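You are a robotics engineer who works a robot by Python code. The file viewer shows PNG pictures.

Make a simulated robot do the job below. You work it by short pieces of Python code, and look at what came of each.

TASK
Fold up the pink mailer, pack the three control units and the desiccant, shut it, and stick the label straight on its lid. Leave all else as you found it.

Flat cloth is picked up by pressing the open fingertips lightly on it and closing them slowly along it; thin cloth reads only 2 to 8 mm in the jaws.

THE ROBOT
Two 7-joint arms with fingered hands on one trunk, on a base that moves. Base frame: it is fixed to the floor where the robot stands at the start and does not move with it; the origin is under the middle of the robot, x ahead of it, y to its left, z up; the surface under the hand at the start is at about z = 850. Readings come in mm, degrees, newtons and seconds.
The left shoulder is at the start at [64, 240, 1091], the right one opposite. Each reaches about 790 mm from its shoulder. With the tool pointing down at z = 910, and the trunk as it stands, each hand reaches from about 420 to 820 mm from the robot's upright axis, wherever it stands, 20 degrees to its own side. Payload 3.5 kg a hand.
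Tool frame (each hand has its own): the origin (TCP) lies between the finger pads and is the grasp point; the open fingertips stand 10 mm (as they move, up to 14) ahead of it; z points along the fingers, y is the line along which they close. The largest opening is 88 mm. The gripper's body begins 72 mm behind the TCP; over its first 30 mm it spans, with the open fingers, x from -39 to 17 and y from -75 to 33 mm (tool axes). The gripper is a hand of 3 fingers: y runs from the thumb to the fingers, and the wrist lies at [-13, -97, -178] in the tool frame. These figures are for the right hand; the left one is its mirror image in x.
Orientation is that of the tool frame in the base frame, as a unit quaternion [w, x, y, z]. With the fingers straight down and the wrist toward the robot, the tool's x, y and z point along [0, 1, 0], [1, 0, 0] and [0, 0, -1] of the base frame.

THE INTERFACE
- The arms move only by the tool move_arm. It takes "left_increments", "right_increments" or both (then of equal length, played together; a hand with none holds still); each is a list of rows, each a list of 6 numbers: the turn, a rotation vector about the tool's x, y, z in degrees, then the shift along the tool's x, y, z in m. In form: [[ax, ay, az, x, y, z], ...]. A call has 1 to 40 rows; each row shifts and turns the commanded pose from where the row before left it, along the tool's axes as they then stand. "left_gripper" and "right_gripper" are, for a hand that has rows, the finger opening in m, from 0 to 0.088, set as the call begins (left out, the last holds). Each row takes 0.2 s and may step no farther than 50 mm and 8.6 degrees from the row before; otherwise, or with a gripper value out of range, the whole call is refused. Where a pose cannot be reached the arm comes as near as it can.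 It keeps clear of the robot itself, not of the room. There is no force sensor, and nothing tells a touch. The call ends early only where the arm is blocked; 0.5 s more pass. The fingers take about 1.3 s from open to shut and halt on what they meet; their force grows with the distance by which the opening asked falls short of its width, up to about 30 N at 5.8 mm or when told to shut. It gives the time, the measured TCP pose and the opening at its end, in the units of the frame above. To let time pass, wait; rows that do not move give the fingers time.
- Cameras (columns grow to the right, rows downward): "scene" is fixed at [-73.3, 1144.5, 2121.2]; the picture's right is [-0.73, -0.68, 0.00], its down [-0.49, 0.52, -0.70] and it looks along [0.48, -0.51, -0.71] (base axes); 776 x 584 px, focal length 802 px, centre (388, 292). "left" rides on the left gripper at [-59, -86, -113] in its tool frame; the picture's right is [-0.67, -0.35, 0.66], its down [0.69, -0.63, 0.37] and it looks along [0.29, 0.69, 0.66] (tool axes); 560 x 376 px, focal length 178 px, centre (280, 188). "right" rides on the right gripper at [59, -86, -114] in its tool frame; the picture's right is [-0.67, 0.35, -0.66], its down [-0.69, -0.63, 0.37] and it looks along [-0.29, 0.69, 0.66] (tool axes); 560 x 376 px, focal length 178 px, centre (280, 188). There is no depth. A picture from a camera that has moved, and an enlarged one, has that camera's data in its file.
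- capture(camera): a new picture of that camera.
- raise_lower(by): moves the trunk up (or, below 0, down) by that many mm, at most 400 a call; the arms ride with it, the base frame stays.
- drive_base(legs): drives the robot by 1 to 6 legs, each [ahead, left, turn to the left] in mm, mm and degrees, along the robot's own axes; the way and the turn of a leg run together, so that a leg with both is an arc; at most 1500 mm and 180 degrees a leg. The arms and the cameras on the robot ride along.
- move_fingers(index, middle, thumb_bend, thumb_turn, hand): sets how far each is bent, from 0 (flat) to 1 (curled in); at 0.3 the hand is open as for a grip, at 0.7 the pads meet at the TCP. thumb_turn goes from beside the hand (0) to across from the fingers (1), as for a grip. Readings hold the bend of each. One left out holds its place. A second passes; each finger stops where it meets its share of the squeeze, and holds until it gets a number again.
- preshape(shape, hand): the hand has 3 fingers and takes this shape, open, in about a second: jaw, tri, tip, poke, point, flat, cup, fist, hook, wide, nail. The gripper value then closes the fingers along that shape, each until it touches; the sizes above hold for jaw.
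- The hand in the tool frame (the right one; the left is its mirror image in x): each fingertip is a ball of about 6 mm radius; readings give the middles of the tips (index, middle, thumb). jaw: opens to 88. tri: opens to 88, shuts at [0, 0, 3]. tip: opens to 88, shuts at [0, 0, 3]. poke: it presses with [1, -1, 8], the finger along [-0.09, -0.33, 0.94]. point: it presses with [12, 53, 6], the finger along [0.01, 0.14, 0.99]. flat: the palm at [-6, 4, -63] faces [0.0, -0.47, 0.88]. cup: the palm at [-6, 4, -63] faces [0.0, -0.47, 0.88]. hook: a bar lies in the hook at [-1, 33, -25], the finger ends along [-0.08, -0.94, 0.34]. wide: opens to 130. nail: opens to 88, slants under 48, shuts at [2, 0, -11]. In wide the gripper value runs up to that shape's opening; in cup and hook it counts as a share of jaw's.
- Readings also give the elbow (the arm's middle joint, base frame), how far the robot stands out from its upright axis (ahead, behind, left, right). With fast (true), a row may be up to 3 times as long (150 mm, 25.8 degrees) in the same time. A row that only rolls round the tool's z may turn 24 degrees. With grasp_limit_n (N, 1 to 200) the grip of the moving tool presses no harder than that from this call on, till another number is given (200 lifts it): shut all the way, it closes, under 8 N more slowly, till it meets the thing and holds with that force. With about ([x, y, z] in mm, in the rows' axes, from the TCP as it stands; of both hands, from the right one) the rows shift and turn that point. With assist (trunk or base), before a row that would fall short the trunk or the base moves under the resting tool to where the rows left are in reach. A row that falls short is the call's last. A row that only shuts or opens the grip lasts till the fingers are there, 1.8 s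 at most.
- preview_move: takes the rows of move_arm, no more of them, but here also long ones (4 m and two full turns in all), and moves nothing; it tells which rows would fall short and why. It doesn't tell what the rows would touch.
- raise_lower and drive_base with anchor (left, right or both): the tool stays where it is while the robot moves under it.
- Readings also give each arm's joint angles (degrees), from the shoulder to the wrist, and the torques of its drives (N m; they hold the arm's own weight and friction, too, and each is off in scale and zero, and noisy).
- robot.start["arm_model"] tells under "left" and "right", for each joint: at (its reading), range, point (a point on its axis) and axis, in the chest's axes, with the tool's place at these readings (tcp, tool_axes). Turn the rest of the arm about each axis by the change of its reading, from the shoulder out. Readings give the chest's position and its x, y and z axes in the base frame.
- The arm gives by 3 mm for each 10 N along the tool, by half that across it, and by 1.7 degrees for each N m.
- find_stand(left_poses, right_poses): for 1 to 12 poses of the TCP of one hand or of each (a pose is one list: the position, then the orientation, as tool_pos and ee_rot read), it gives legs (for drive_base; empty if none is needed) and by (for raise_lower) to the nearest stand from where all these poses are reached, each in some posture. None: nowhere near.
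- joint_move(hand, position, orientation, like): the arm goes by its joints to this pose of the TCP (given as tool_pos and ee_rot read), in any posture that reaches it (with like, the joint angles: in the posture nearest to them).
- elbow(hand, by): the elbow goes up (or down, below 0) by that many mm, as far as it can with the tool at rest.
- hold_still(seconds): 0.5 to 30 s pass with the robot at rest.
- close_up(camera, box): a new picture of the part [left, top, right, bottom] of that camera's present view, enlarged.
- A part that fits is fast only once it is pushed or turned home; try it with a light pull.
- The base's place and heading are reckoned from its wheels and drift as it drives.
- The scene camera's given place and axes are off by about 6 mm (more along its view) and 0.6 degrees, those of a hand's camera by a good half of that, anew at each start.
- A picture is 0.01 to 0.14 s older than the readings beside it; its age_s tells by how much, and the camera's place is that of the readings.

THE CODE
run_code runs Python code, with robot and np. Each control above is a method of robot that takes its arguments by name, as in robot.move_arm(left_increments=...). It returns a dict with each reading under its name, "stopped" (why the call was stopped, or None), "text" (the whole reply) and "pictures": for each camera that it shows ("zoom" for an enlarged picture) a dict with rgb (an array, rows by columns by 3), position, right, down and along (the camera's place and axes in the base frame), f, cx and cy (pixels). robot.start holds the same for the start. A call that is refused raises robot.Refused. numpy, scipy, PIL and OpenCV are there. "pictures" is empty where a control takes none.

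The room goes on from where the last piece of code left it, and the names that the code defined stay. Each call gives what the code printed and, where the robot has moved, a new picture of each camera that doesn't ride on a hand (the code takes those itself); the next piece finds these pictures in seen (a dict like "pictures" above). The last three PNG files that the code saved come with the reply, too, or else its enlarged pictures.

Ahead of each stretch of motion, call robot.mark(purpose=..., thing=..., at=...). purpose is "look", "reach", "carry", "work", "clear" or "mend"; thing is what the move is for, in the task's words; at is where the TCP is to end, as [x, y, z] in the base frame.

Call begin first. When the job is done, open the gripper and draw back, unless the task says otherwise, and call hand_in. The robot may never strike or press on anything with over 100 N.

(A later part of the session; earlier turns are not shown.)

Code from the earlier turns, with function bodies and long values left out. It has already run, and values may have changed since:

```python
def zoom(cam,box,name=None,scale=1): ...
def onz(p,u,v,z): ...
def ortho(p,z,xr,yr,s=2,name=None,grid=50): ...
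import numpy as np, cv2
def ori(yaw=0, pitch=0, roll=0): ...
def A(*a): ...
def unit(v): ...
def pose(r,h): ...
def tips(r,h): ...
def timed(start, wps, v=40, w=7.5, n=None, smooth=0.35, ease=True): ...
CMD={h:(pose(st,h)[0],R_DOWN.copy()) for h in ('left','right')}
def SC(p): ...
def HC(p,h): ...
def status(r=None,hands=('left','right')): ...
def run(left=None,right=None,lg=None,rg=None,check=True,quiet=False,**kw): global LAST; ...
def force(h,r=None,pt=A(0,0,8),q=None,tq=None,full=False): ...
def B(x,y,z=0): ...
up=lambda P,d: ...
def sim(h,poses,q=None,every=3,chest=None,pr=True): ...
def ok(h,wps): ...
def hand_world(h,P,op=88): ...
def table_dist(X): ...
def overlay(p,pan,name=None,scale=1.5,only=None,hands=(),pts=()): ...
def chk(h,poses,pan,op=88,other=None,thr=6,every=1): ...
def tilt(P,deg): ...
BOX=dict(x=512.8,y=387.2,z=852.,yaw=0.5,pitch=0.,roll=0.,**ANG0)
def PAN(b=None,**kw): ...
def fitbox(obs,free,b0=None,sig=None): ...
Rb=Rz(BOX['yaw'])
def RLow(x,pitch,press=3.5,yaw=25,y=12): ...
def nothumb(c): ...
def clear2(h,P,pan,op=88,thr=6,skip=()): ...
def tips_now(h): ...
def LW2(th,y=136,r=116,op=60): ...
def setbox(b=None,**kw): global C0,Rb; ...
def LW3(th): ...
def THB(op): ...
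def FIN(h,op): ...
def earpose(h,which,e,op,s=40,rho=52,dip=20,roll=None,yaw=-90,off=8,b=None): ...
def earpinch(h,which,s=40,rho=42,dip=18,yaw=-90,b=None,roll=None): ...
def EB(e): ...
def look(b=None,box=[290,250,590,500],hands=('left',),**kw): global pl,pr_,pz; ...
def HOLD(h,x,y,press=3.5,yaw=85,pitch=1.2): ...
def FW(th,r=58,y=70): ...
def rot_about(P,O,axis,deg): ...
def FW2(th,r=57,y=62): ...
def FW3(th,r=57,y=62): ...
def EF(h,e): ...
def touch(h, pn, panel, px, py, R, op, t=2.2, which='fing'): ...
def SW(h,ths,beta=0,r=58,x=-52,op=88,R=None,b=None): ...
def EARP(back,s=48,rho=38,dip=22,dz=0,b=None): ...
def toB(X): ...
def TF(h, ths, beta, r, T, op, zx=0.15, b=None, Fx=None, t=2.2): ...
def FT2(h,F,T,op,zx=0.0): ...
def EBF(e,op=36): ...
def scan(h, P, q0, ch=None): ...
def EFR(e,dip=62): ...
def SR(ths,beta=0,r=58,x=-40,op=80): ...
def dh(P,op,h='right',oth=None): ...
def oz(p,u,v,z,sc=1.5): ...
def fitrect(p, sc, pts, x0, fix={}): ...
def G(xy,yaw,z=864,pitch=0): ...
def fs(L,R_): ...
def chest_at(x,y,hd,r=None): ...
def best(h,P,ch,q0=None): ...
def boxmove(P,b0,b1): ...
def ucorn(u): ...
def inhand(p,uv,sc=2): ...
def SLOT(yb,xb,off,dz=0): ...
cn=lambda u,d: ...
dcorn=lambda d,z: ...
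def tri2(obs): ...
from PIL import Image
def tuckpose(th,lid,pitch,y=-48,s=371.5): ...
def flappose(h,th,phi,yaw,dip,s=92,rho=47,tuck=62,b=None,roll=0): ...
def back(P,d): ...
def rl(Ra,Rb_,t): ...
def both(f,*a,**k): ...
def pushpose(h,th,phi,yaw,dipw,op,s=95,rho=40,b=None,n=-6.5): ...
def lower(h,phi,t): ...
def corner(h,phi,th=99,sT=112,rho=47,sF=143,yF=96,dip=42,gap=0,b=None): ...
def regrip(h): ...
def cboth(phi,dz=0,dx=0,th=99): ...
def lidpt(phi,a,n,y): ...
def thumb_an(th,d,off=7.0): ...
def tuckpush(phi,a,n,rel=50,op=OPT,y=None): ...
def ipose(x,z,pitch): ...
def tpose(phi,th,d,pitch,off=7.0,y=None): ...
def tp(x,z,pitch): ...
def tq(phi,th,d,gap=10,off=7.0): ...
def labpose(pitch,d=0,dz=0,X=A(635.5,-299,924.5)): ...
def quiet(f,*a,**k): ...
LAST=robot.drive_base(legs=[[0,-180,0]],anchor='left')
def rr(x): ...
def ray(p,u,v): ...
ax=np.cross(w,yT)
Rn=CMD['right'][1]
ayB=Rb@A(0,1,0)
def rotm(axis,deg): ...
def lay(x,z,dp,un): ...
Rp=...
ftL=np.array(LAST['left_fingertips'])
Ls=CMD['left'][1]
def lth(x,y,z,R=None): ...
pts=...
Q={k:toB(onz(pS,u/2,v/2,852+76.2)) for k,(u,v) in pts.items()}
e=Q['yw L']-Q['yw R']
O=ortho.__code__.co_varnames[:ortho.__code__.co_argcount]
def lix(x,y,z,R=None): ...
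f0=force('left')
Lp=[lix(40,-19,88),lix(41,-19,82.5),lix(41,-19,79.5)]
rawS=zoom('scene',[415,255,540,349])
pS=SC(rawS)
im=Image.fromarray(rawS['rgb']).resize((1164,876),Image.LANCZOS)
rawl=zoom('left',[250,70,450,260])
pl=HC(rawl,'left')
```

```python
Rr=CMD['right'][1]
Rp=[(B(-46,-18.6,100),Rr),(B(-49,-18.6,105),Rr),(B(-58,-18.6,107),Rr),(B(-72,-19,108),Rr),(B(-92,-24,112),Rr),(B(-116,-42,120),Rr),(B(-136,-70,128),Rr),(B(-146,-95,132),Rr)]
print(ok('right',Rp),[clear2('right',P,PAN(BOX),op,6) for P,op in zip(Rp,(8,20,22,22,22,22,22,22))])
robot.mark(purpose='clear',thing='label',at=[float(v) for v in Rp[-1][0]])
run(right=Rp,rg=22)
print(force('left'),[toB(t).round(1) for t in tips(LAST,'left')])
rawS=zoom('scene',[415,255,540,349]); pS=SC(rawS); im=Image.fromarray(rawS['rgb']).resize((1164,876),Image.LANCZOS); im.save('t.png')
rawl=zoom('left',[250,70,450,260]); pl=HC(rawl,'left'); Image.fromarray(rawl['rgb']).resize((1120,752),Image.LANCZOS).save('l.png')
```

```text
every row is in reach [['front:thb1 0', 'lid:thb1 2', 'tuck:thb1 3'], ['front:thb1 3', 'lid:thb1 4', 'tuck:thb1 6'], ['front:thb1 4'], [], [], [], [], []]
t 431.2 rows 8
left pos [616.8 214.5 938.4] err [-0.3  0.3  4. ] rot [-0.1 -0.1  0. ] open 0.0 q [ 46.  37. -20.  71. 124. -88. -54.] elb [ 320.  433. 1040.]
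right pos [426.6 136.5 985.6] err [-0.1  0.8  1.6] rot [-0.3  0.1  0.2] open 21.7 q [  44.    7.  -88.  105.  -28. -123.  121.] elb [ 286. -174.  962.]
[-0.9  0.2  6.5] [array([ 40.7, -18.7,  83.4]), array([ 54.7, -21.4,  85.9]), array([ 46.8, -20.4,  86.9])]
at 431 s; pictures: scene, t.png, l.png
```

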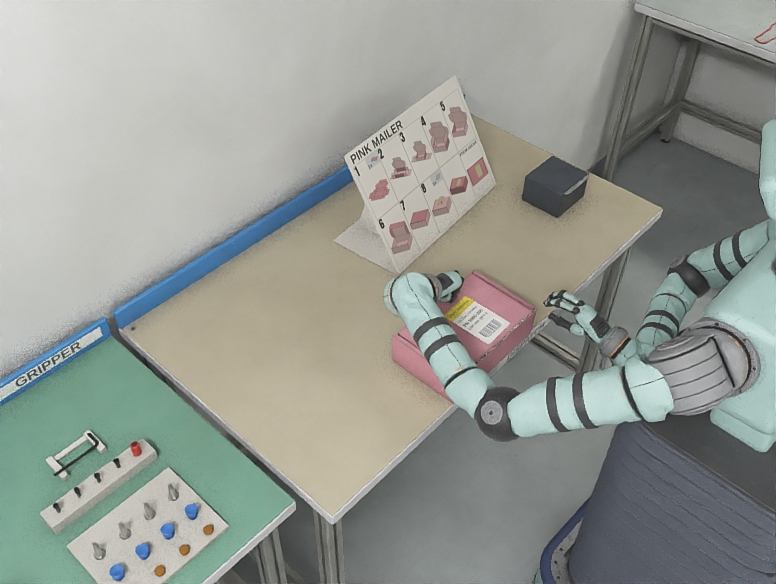

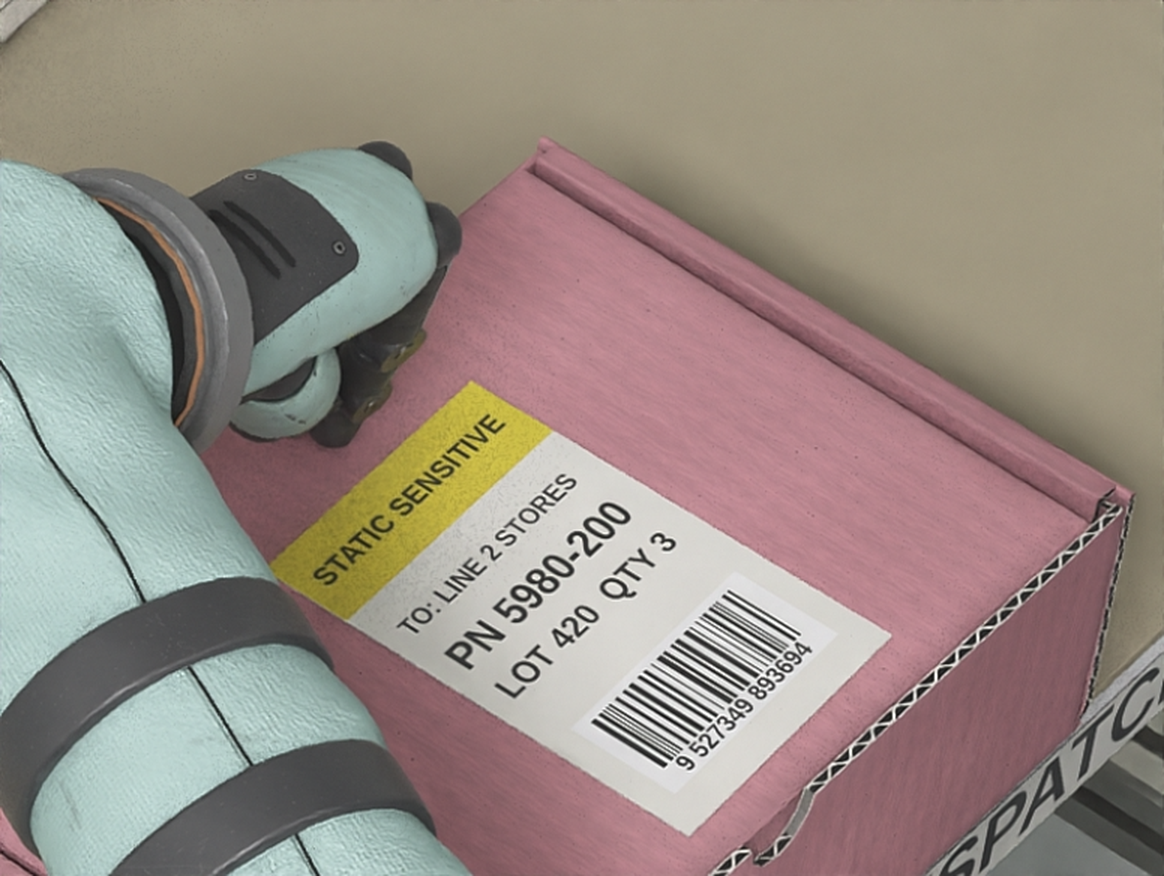

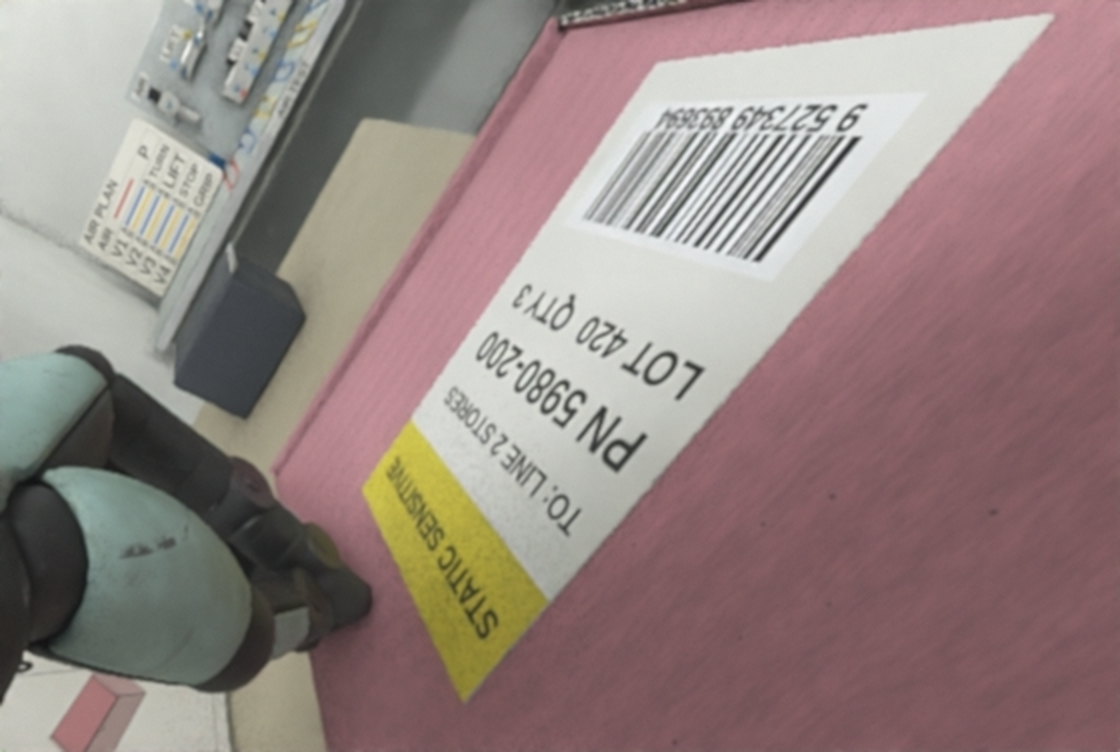

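```python
bx={'side back':((543,137),77),'side front':((1132,492),77),'rim R':((1117,509),75),'notch R':((808,789),75),'notch L':((744,851),75),'lid back R':((526,170),76)}
for k,((u,v),z) in bx.items(): print(k,toB(onz(pS,u/1.5,v/1.5,852+z)).round(1))
LC=[toB(onz(pS,u/1.5,v/1.5,852+z)) for (u,v),z in[((473,380),76),((892,636),74.5),((689,836),74.5),((271,565),76)]]
print(np.round(LC,1),np.mean(LC,0).round(1))
e=LC[0]-LC[1]; e2=LC[3]-LC[2]; print('heading',np.degrees(np.arctan2(e[1],e[0])).round(2),np.degrees(np.arctan2(e2[1],e2[0])).round(2),np.linalg.norm(e).round(1),np.linalg.norm(e2).round(1))
z=zoom('scene',[470,305,520,343]); Image.fromarray(z['rgb']).resize((1164,876),Image.LANCZOS).save('t.png')
Image.fromarray(zoom('right',[100,110,330,300])['rgb']).resize((1120,752),Image.LANCZOS).save('r.png')
Image.fromarray(zoom('left',[330,20,520,200])['rgb']).resize((1120,752),Image.LANCZOS).save('l.png')
```

```text
side back [  69.8 -128.3   77. ]
side front [ -94.9 -129.3   77. ]
rim R [ -94.6 -124.6   75. ]
notch R [-94.4 -12.5  75. ]
notch L [-95.   10.7  75. ]
lid back R [  66.4 -117.9   76. ]
[[ 33.  -57.1  76. ]
 [-80.9 -60.5  74.5]
 [-83.8  15.   74.5]
 [ 29.7  17.   76. ]] [-25.5 -21.4  75.3]
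heading 1.7 1.04 113.9 113.5
at 431 s; pictures: t.png, r.png, l.png
```

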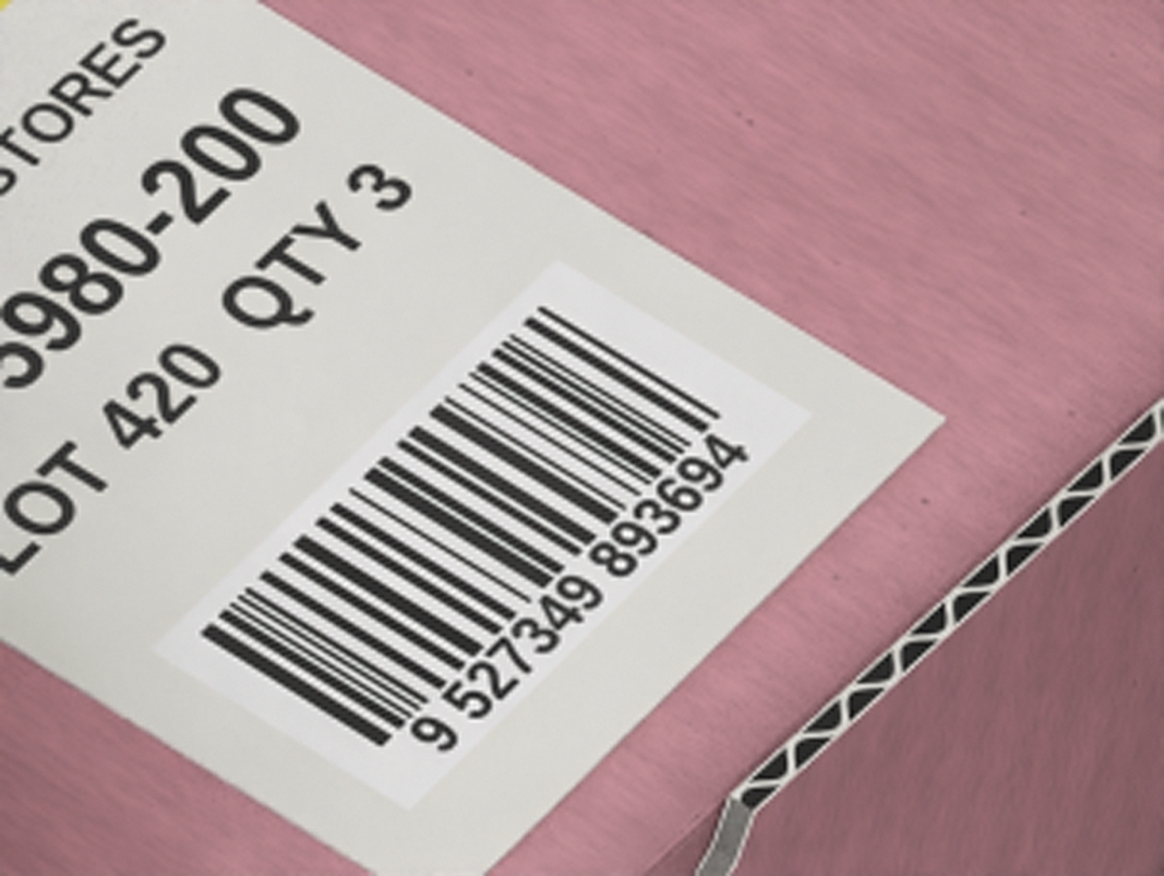

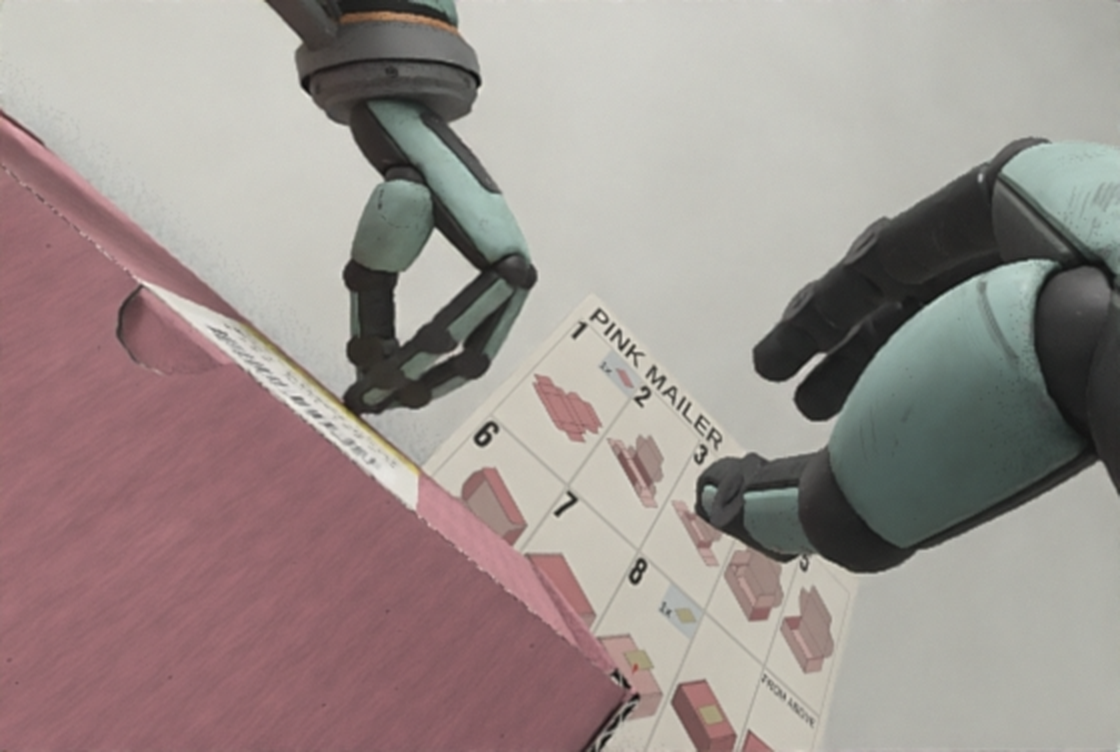

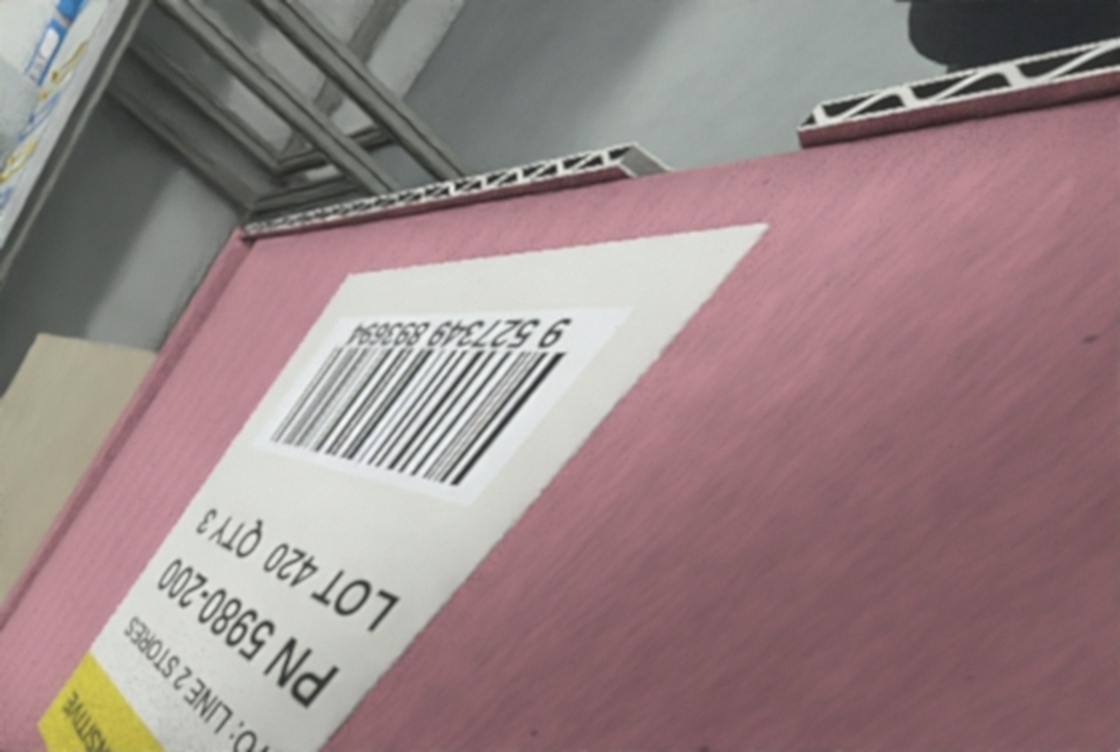

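```python
def zc(x): return 79.3+(x-25)*(79.3-76.5)/97
Lp=timed(CMD['left'],[lix(38,-19,93),lix(-10,-21,99),lix(-66,-23,94),lix(-72,-23,84)],v=26)+[lix(-72,-23,79.5),lix(-72,-23,76.5)]
oth=hand_world('right',pose(LAST,'right'),22); print(len(Lp),ok('left',Lp),min(dh(P,0,'left',oth) for P in Lp)); o=sim('left',Lp,every=4)
robot.mark(purpose='work',thing='label',at=[float(v) for v in Lp[-1][0]])
run(left=Lp)
print(force('left'),[toB(t).round(1) for t in tips(LAST,'left')])
rawl=zoom('left',[230,70,470,330]); Image.fromarray(rawl['rgb']).resize((1120,752),Image.LANCZOS).save('l.png')
Image.fromarray(zoom('right',[100,110,330,300])['rgb']).resize((1120,752),Image.LANCZOS).save('r.png')
```

```text
9 every row is in reach 61
0 [ 45.  37. -19.  72. 123. -90. -53.] elb [ 317.  430. 1037.] 
4 [ 31.  41. -15.  97. 120. -87. -42.] elb [ 255.  465. 1007.] 
8 [ 26.  41. -14. 102. 117. -86. -42.] elb [229. 469. 992.] 
t 433.1 rows 9
left pos [504.7 208.8 935.4] err [0.6 0.4 4. ] rot [-0.  -0.1  0.1] open 0.0 q [ 27.  46. -18. 104. 118. -79. -44.] elb [ 234.  486. 1007.]
right pos [426.8 136.6 985.5] err [0.1 0.9 1.5] rot [-0.3 -0.1 -0.1] open 21.7 q [  43.    7.  -88.  105.  -29. -123.  121.] elb [ 288. -170.  957.]
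[0.6 0.2 7.2] [array([-71.4, -22.6,  80.4]), array([-57.5, -25.4,  82.9]), array([-65.4, -24.3,  83.9])]
at 433 s; pictures: scene, l.png, r.png
```

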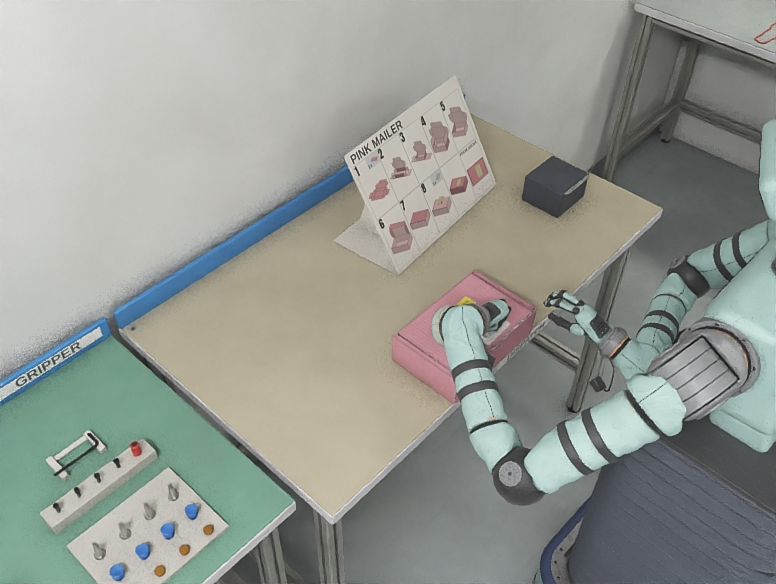

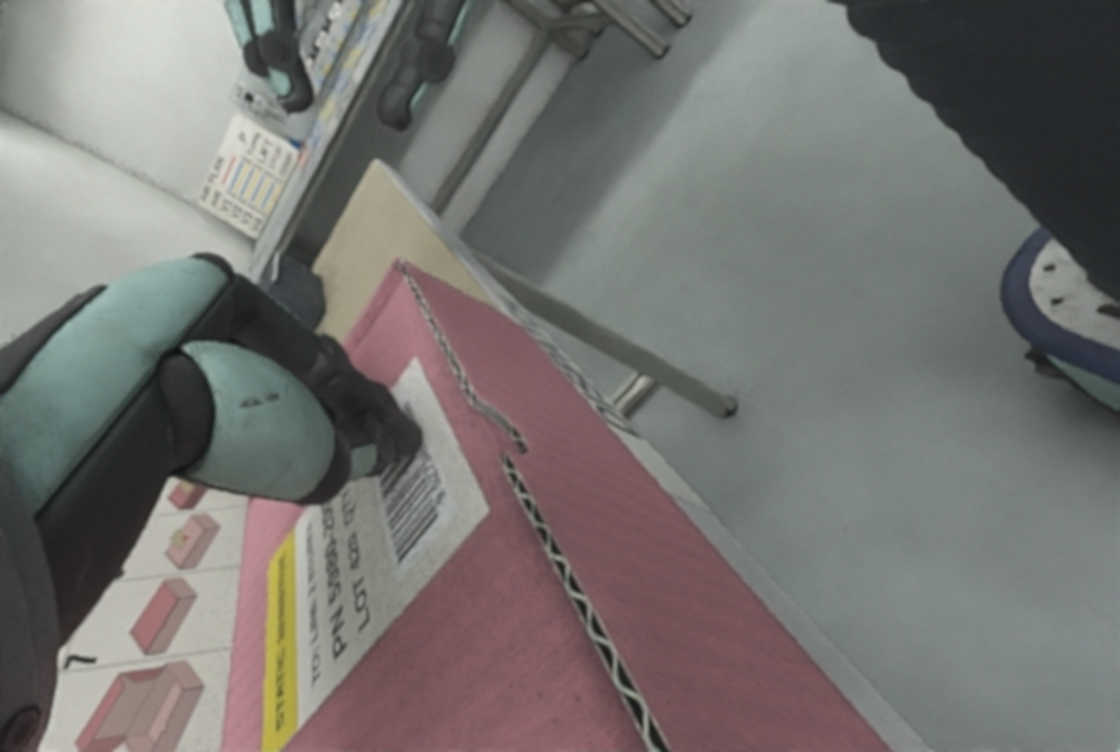

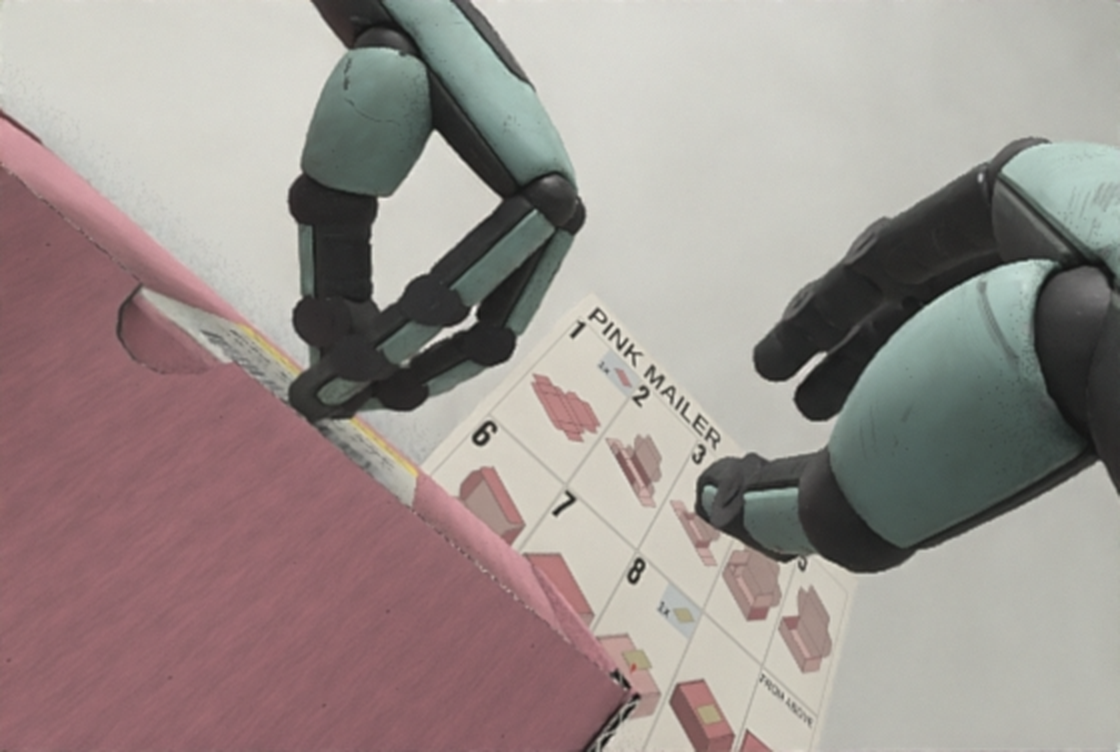

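```python
import inspect
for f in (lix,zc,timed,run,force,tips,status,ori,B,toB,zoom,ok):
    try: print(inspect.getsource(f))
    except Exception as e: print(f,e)
print(CMD); print(BOX)
print(lix(-72,-23,76.5), zc(-72), zc(25))
z=zoom('scene',[415,255,540,349])
```

```text
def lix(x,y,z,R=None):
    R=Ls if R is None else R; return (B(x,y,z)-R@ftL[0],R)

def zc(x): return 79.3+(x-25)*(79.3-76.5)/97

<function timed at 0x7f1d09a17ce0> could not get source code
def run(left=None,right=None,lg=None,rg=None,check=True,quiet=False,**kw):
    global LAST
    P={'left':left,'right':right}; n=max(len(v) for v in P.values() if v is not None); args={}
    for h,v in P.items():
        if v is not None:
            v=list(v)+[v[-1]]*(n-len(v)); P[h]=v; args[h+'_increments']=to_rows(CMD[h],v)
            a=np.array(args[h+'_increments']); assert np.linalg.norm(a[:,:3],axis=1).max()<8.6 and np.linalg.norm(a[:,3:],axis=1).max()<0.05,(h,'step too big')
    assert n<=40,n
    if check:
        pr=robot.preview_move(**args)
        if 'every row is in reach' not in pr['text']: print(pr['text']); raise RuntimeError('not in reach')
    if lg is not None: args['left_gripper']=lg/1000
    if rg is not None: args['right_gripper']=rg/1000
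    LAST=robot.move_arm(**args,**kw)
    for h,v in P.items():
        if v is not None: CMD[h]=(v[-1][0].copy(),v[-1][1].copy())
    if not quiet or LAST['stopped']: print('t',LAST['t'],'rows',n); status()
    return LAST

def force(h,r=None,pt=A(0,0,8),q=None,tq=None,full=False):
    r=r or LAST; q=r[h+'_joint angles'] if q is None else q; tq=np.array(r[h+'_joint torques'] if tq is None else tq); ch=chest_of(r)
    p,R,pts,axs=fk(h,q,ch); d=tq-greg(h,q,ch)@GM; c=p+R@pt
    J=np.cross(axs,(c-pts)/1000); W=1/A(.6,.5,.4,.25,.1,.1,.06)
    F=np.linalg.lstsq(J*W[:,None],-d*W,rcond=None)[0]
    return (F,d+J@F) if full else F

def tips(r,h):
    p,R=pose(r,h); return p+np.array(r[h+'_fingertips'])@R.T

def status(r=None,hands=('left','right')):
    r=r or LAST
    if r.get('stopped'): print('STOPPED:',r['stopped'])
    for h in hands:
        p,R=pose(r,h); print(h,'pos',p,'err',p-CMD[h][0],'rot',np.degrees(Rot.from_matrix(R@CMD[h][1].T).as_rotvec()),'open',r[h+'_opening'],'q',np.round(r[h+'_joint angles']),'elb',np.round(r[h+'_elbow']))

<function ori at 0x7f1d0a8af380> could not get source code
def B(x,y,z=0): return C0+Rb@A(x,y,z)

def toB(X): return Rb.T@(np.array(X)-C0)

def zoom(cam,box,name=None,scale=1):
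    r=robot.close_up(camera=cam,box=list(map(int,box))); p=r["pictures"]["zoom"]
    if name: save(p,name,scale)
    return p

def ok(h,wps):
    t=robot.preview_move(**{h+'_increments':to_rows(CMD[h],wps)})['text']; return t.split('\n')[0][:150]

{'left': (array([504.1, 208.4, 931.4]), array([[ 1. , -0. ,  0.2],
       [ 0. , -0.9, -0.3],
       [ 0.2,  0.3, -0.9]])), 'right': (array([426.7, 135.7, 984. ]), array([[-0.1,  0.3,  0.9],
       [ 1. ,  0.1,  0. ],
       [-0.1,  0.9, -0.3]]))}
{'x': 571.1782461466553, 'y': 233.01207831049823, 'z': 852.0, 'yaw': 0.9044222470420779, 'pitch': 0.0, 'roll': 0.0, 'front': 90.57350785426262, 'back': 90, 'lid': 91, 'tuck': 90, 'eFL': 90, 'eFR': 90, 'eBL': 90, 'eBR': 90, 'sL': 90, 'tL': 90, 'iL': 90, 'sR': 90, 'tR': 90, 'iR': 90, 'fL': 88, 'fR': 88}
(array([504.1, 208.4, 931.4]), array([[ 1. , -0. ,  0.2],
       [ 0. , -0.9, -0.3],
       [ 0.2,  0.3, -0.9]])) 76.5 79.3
at 433 s; pictures: 819_zoom.png
```

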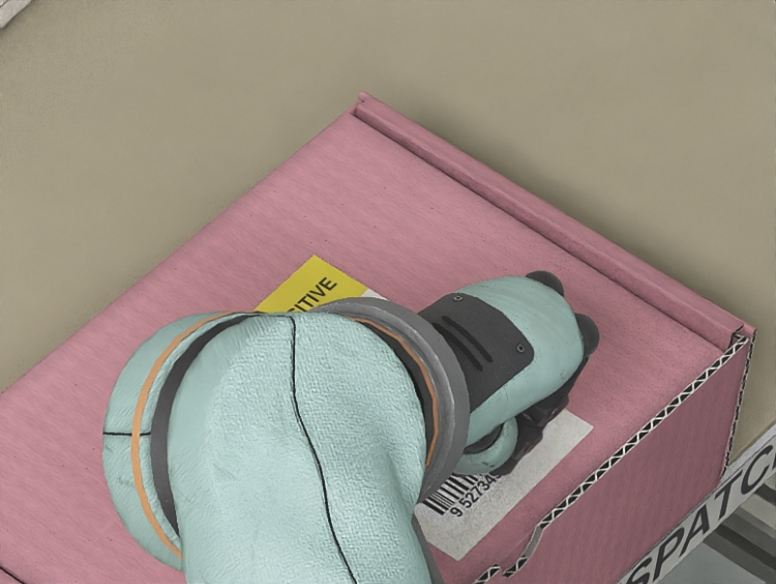

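```python
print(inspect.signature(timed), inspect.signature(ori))
print(force('left'), [toB(t).round(1) for t in tips(LAST,'left')])
z0=zoom('scene',[390,235,570,370])
pl=robot.capture(camera='left')['pictures']['left']; pr_=robot.capture(camera='right')['pictures']['right']
from PIL import Image
Image.fromarray(z0['rgb']).save('a0.png')
Image.fromarray(pl['rgb']).resize((1120,752),Image.LANCZOS).save('a1.png')
Image.fromarray(pr_['rgb']).resize((1120,752),Image.LANCZOS).save('a2.png')
```

```text
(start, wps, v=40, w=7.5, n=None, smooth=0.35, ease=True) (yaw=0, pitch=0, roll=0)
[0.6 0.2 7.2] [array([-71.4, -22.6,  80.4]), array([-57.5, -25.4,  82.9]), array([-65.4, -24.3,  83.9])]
at 433 s; pictures: a0.png, a1.png, a2.png
```

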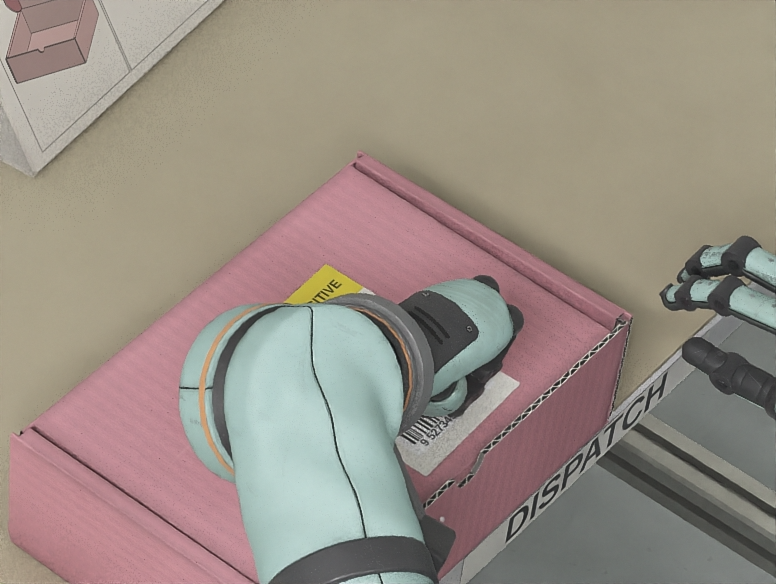

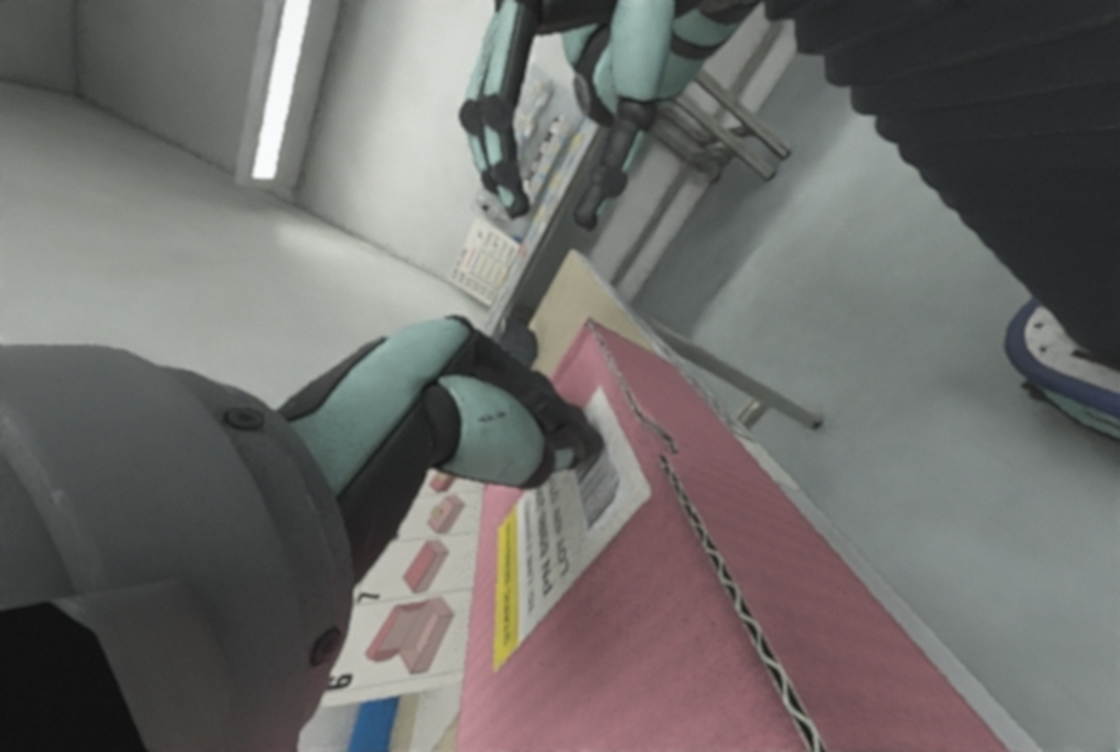

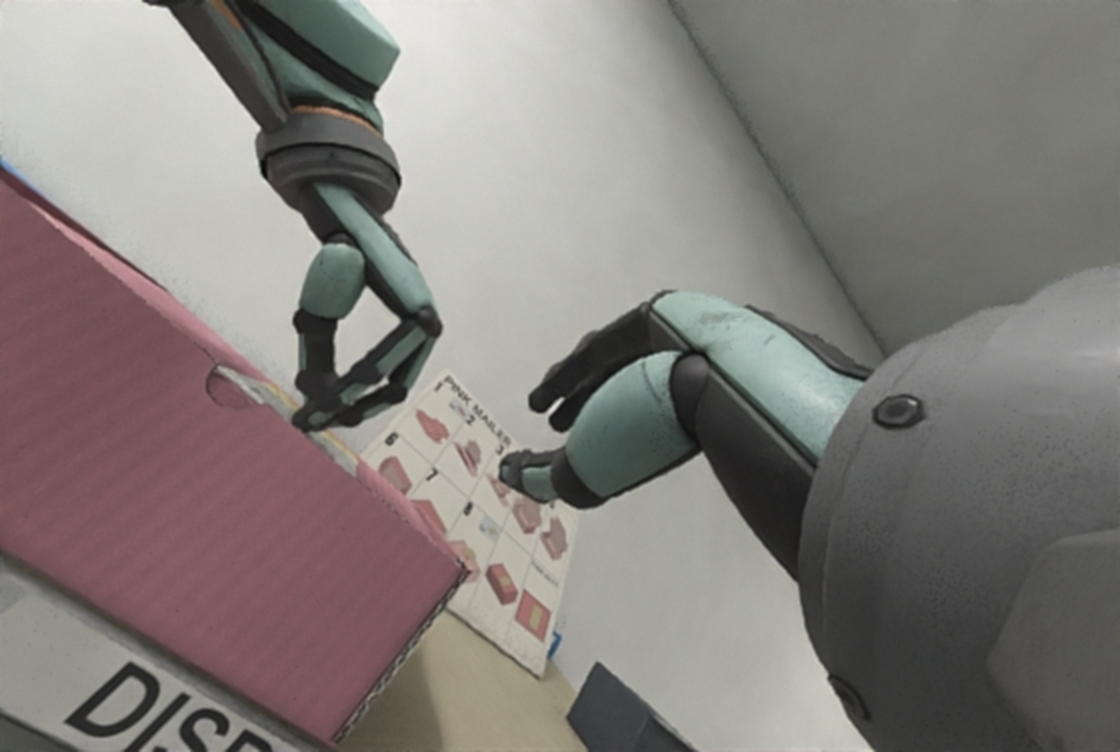

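```python
wp=[lix(-54,-22.6,zc(-54))]
robot.mark(purpose='work',thing='label',at=[float(v) for v in lix(22,-20,zc(22))[0]])
run(left=timed(CMD['left'],wp,v=8))
print(force('left'), [toB(t).round(1) for t in tips(LAST,'left')])
z1=zoom('scene',[390,235,570,370])
Image.fromarray(z1['rgb']).save('a0.png')
d=np.abs(z1['rgb'].astype(int)-z0['rgb'].astype(int)).sum(2)
Image.fromarray(np.clip(d*2,0,255).astype(np.uint8)).save('a1.png')
```

```text
t 434.2 rows 4
left pos [521.  210.1 934.7] err [-1.1  1.   2.7] rot [-0.2  0.2 -0.2] open 0.0 q [ 30.  45. -19.  99. 120. -81. -45.] elb [ 245.  483. 1011.]
right pos [426.5 136.7 985.5] err [-0.2  1.   1.5] rot [-0.3 -0.1 -0.1] open 21.7 q [  43.    7.  -88.  105.  -29. -123.  121.] elb [ 288. -170.  957.]
[-3.6  0.4  7.8] [array([-55.1, -21.6,  79.8]), array([-41.2, -24.4,  82.2]), array([-49.1, -23.3,  83.2])]
at 434 s; pictures: scene, a0.png, a1.png
```

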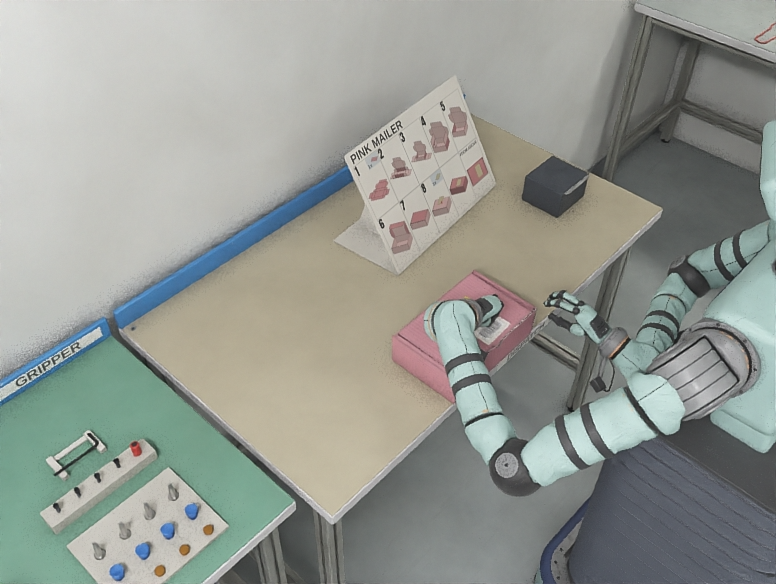

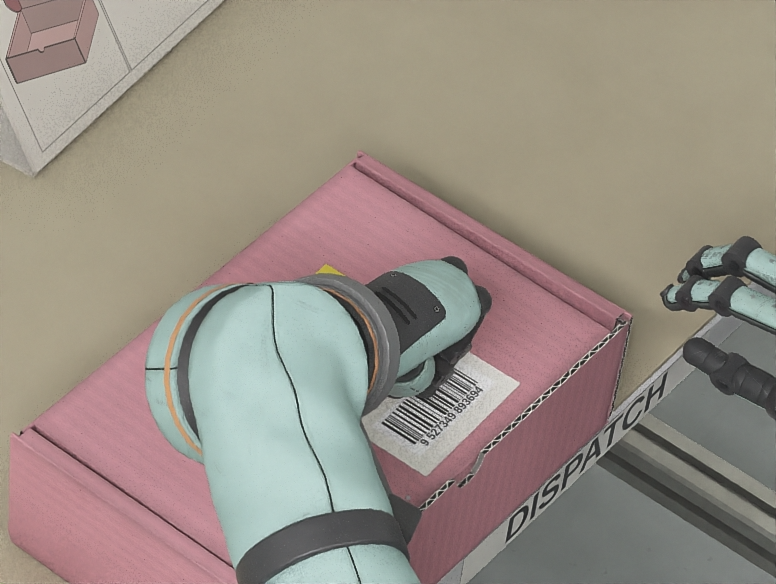

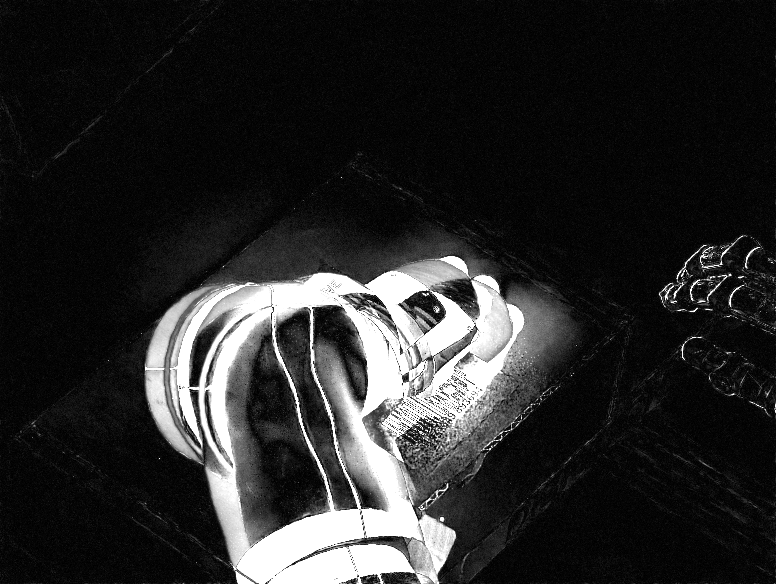

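```python
wp=[lix(24,-21,zc(24)-0.3)]
run(left=timed(CMD['left'],wp,v=13))
print(force('left'), [toB(t).round(1) for t in tips(LAST,'left')])
z2=zoom('scene',[390,235,570,370])
Image.fromarray(z2['rgb']).save('a0.png')
d=np.abs(z2['rgb'].astype(int)-z0['rgb'].astype(int)).sum(2)
Image.fromarray(np.clip(d*2,0,255).astype(np.uint8)).save('a1.png')
pl=robot.capture(camera='left')['pictures']['left']
Image.fromarray(pl['rgb']).resize((1120,752),Image.LANCZOS).save('a2.png')
```

```text
t 436.1 rows 8
left pos [598.9 209.8 937.1] err [-1.2 -2.1  3.2] rot [-0.2  0.2 -0.2] open 0.0 q [ 43.  39. -21.  77. 124. -86. -52.] elb [ 307.  443. 1032.]
right pos [426.3 136.6 985.6] err [-0.4  0.9  1.6] rot [-0.2 -0.1 -0. ] open 21.7 q [  43.    7.  -88.  105.  -29. -123.  121.] elb [ 288. -170.  957.]
[-3.3  0.   6.5] [array([ 22.8, -23.1,  82.2]), array([ 36.7, -25.9,  84.6]), array([ 28.8, -24.8,  85.6])]
at 436 s; pictures: scene, a0.png, a1.png, a2.png
```

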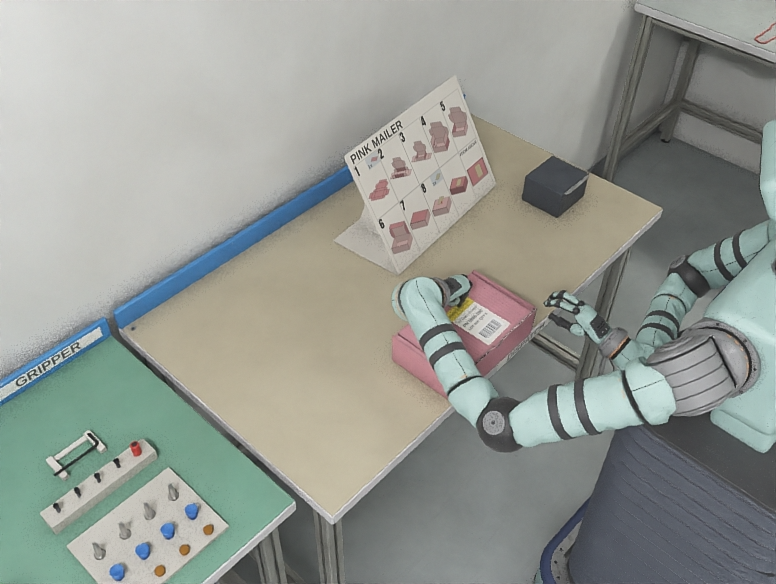

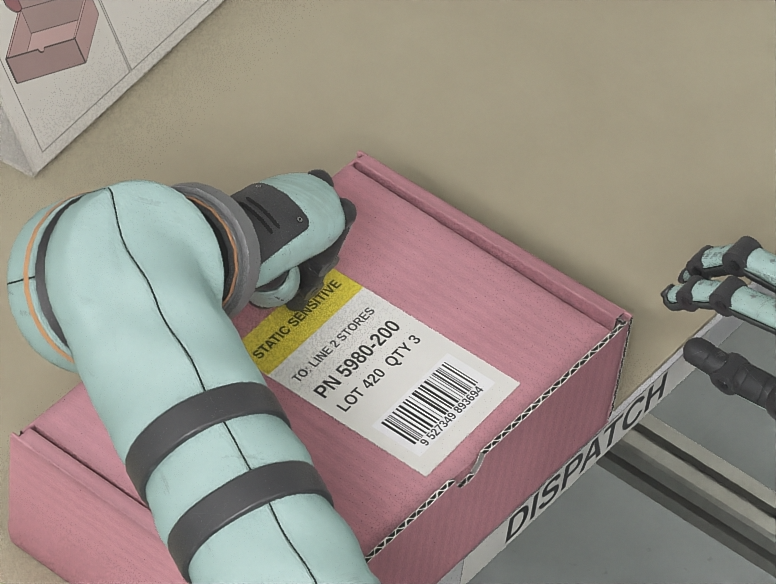

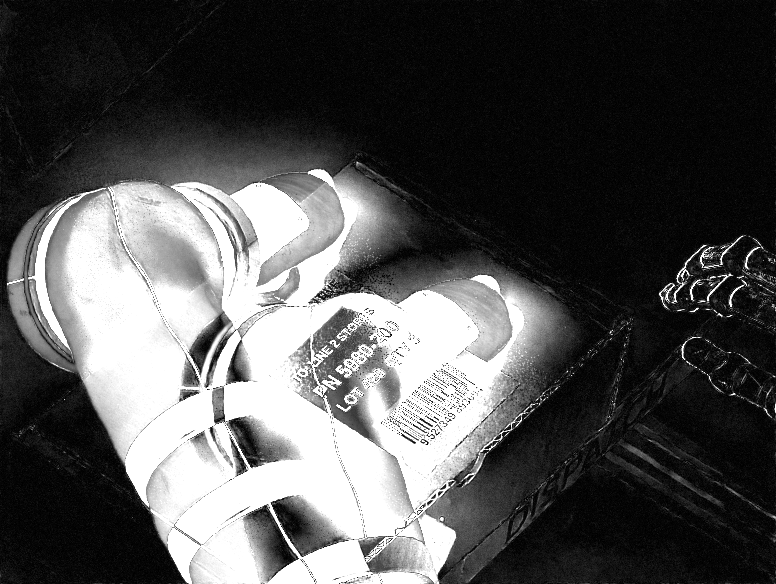

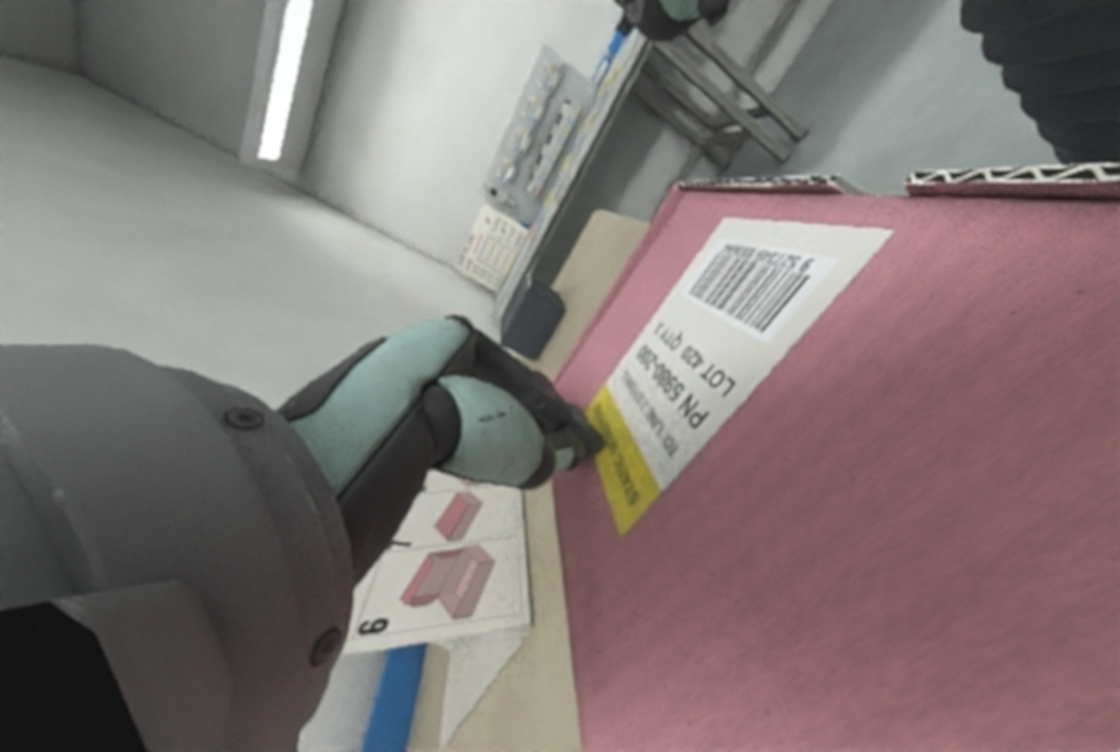

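```python
wp=[lix(23,-44,zc(23)-0.3),lix(-10,-46.5,zc(-10)-0.3)]
robot.mark(purpose='work',thing='label',at=[float(v) for v in lix(21,6,zc(21))[0]])
run(left=timed(CMD['left'],wp,v=13))
print(force('left'), [toB(t).round(1) for t in tips(LAST,'left')])
z2=zoom('scene',[390,235,570,370])
Image.fromarray(z2['rgb']).save('a0.png')
d=np.abs(z2['rgb'].astype(int)-z0['rgb'].astype(int)).sum(2)
Image.fromarray(np.clip(d*2,0,255).astype(np.uint8)).save('a1.png')
```

```text
t 437.8 rows 6
left pos [567.1 187.2 936.5] err [0.6 1.3 3.6] rot [-0.1 -0.2  0.1] open 0.0 q [ 38.  40. -22.  88. 119. -81. -47.] elb [ 287.  452. 1020.]
right pos [427.1 136.8 985.3] err [0.4 1.1 1.3] rot [-0.3 -0.1 -0.1] open 21.7 q [  43.    7.  -88.  105.  -29. -123.  121.] elb [ 288. -170.  957.]
[1.4 0.5 6.8] [array([ -9.4, -45.2,  81.5]), array([  4.5, -47.9,  84. ]), array([ -3.4, -46.9,  85. ])]
at 438 s; pictures: scene, a0.png, a1.png
```

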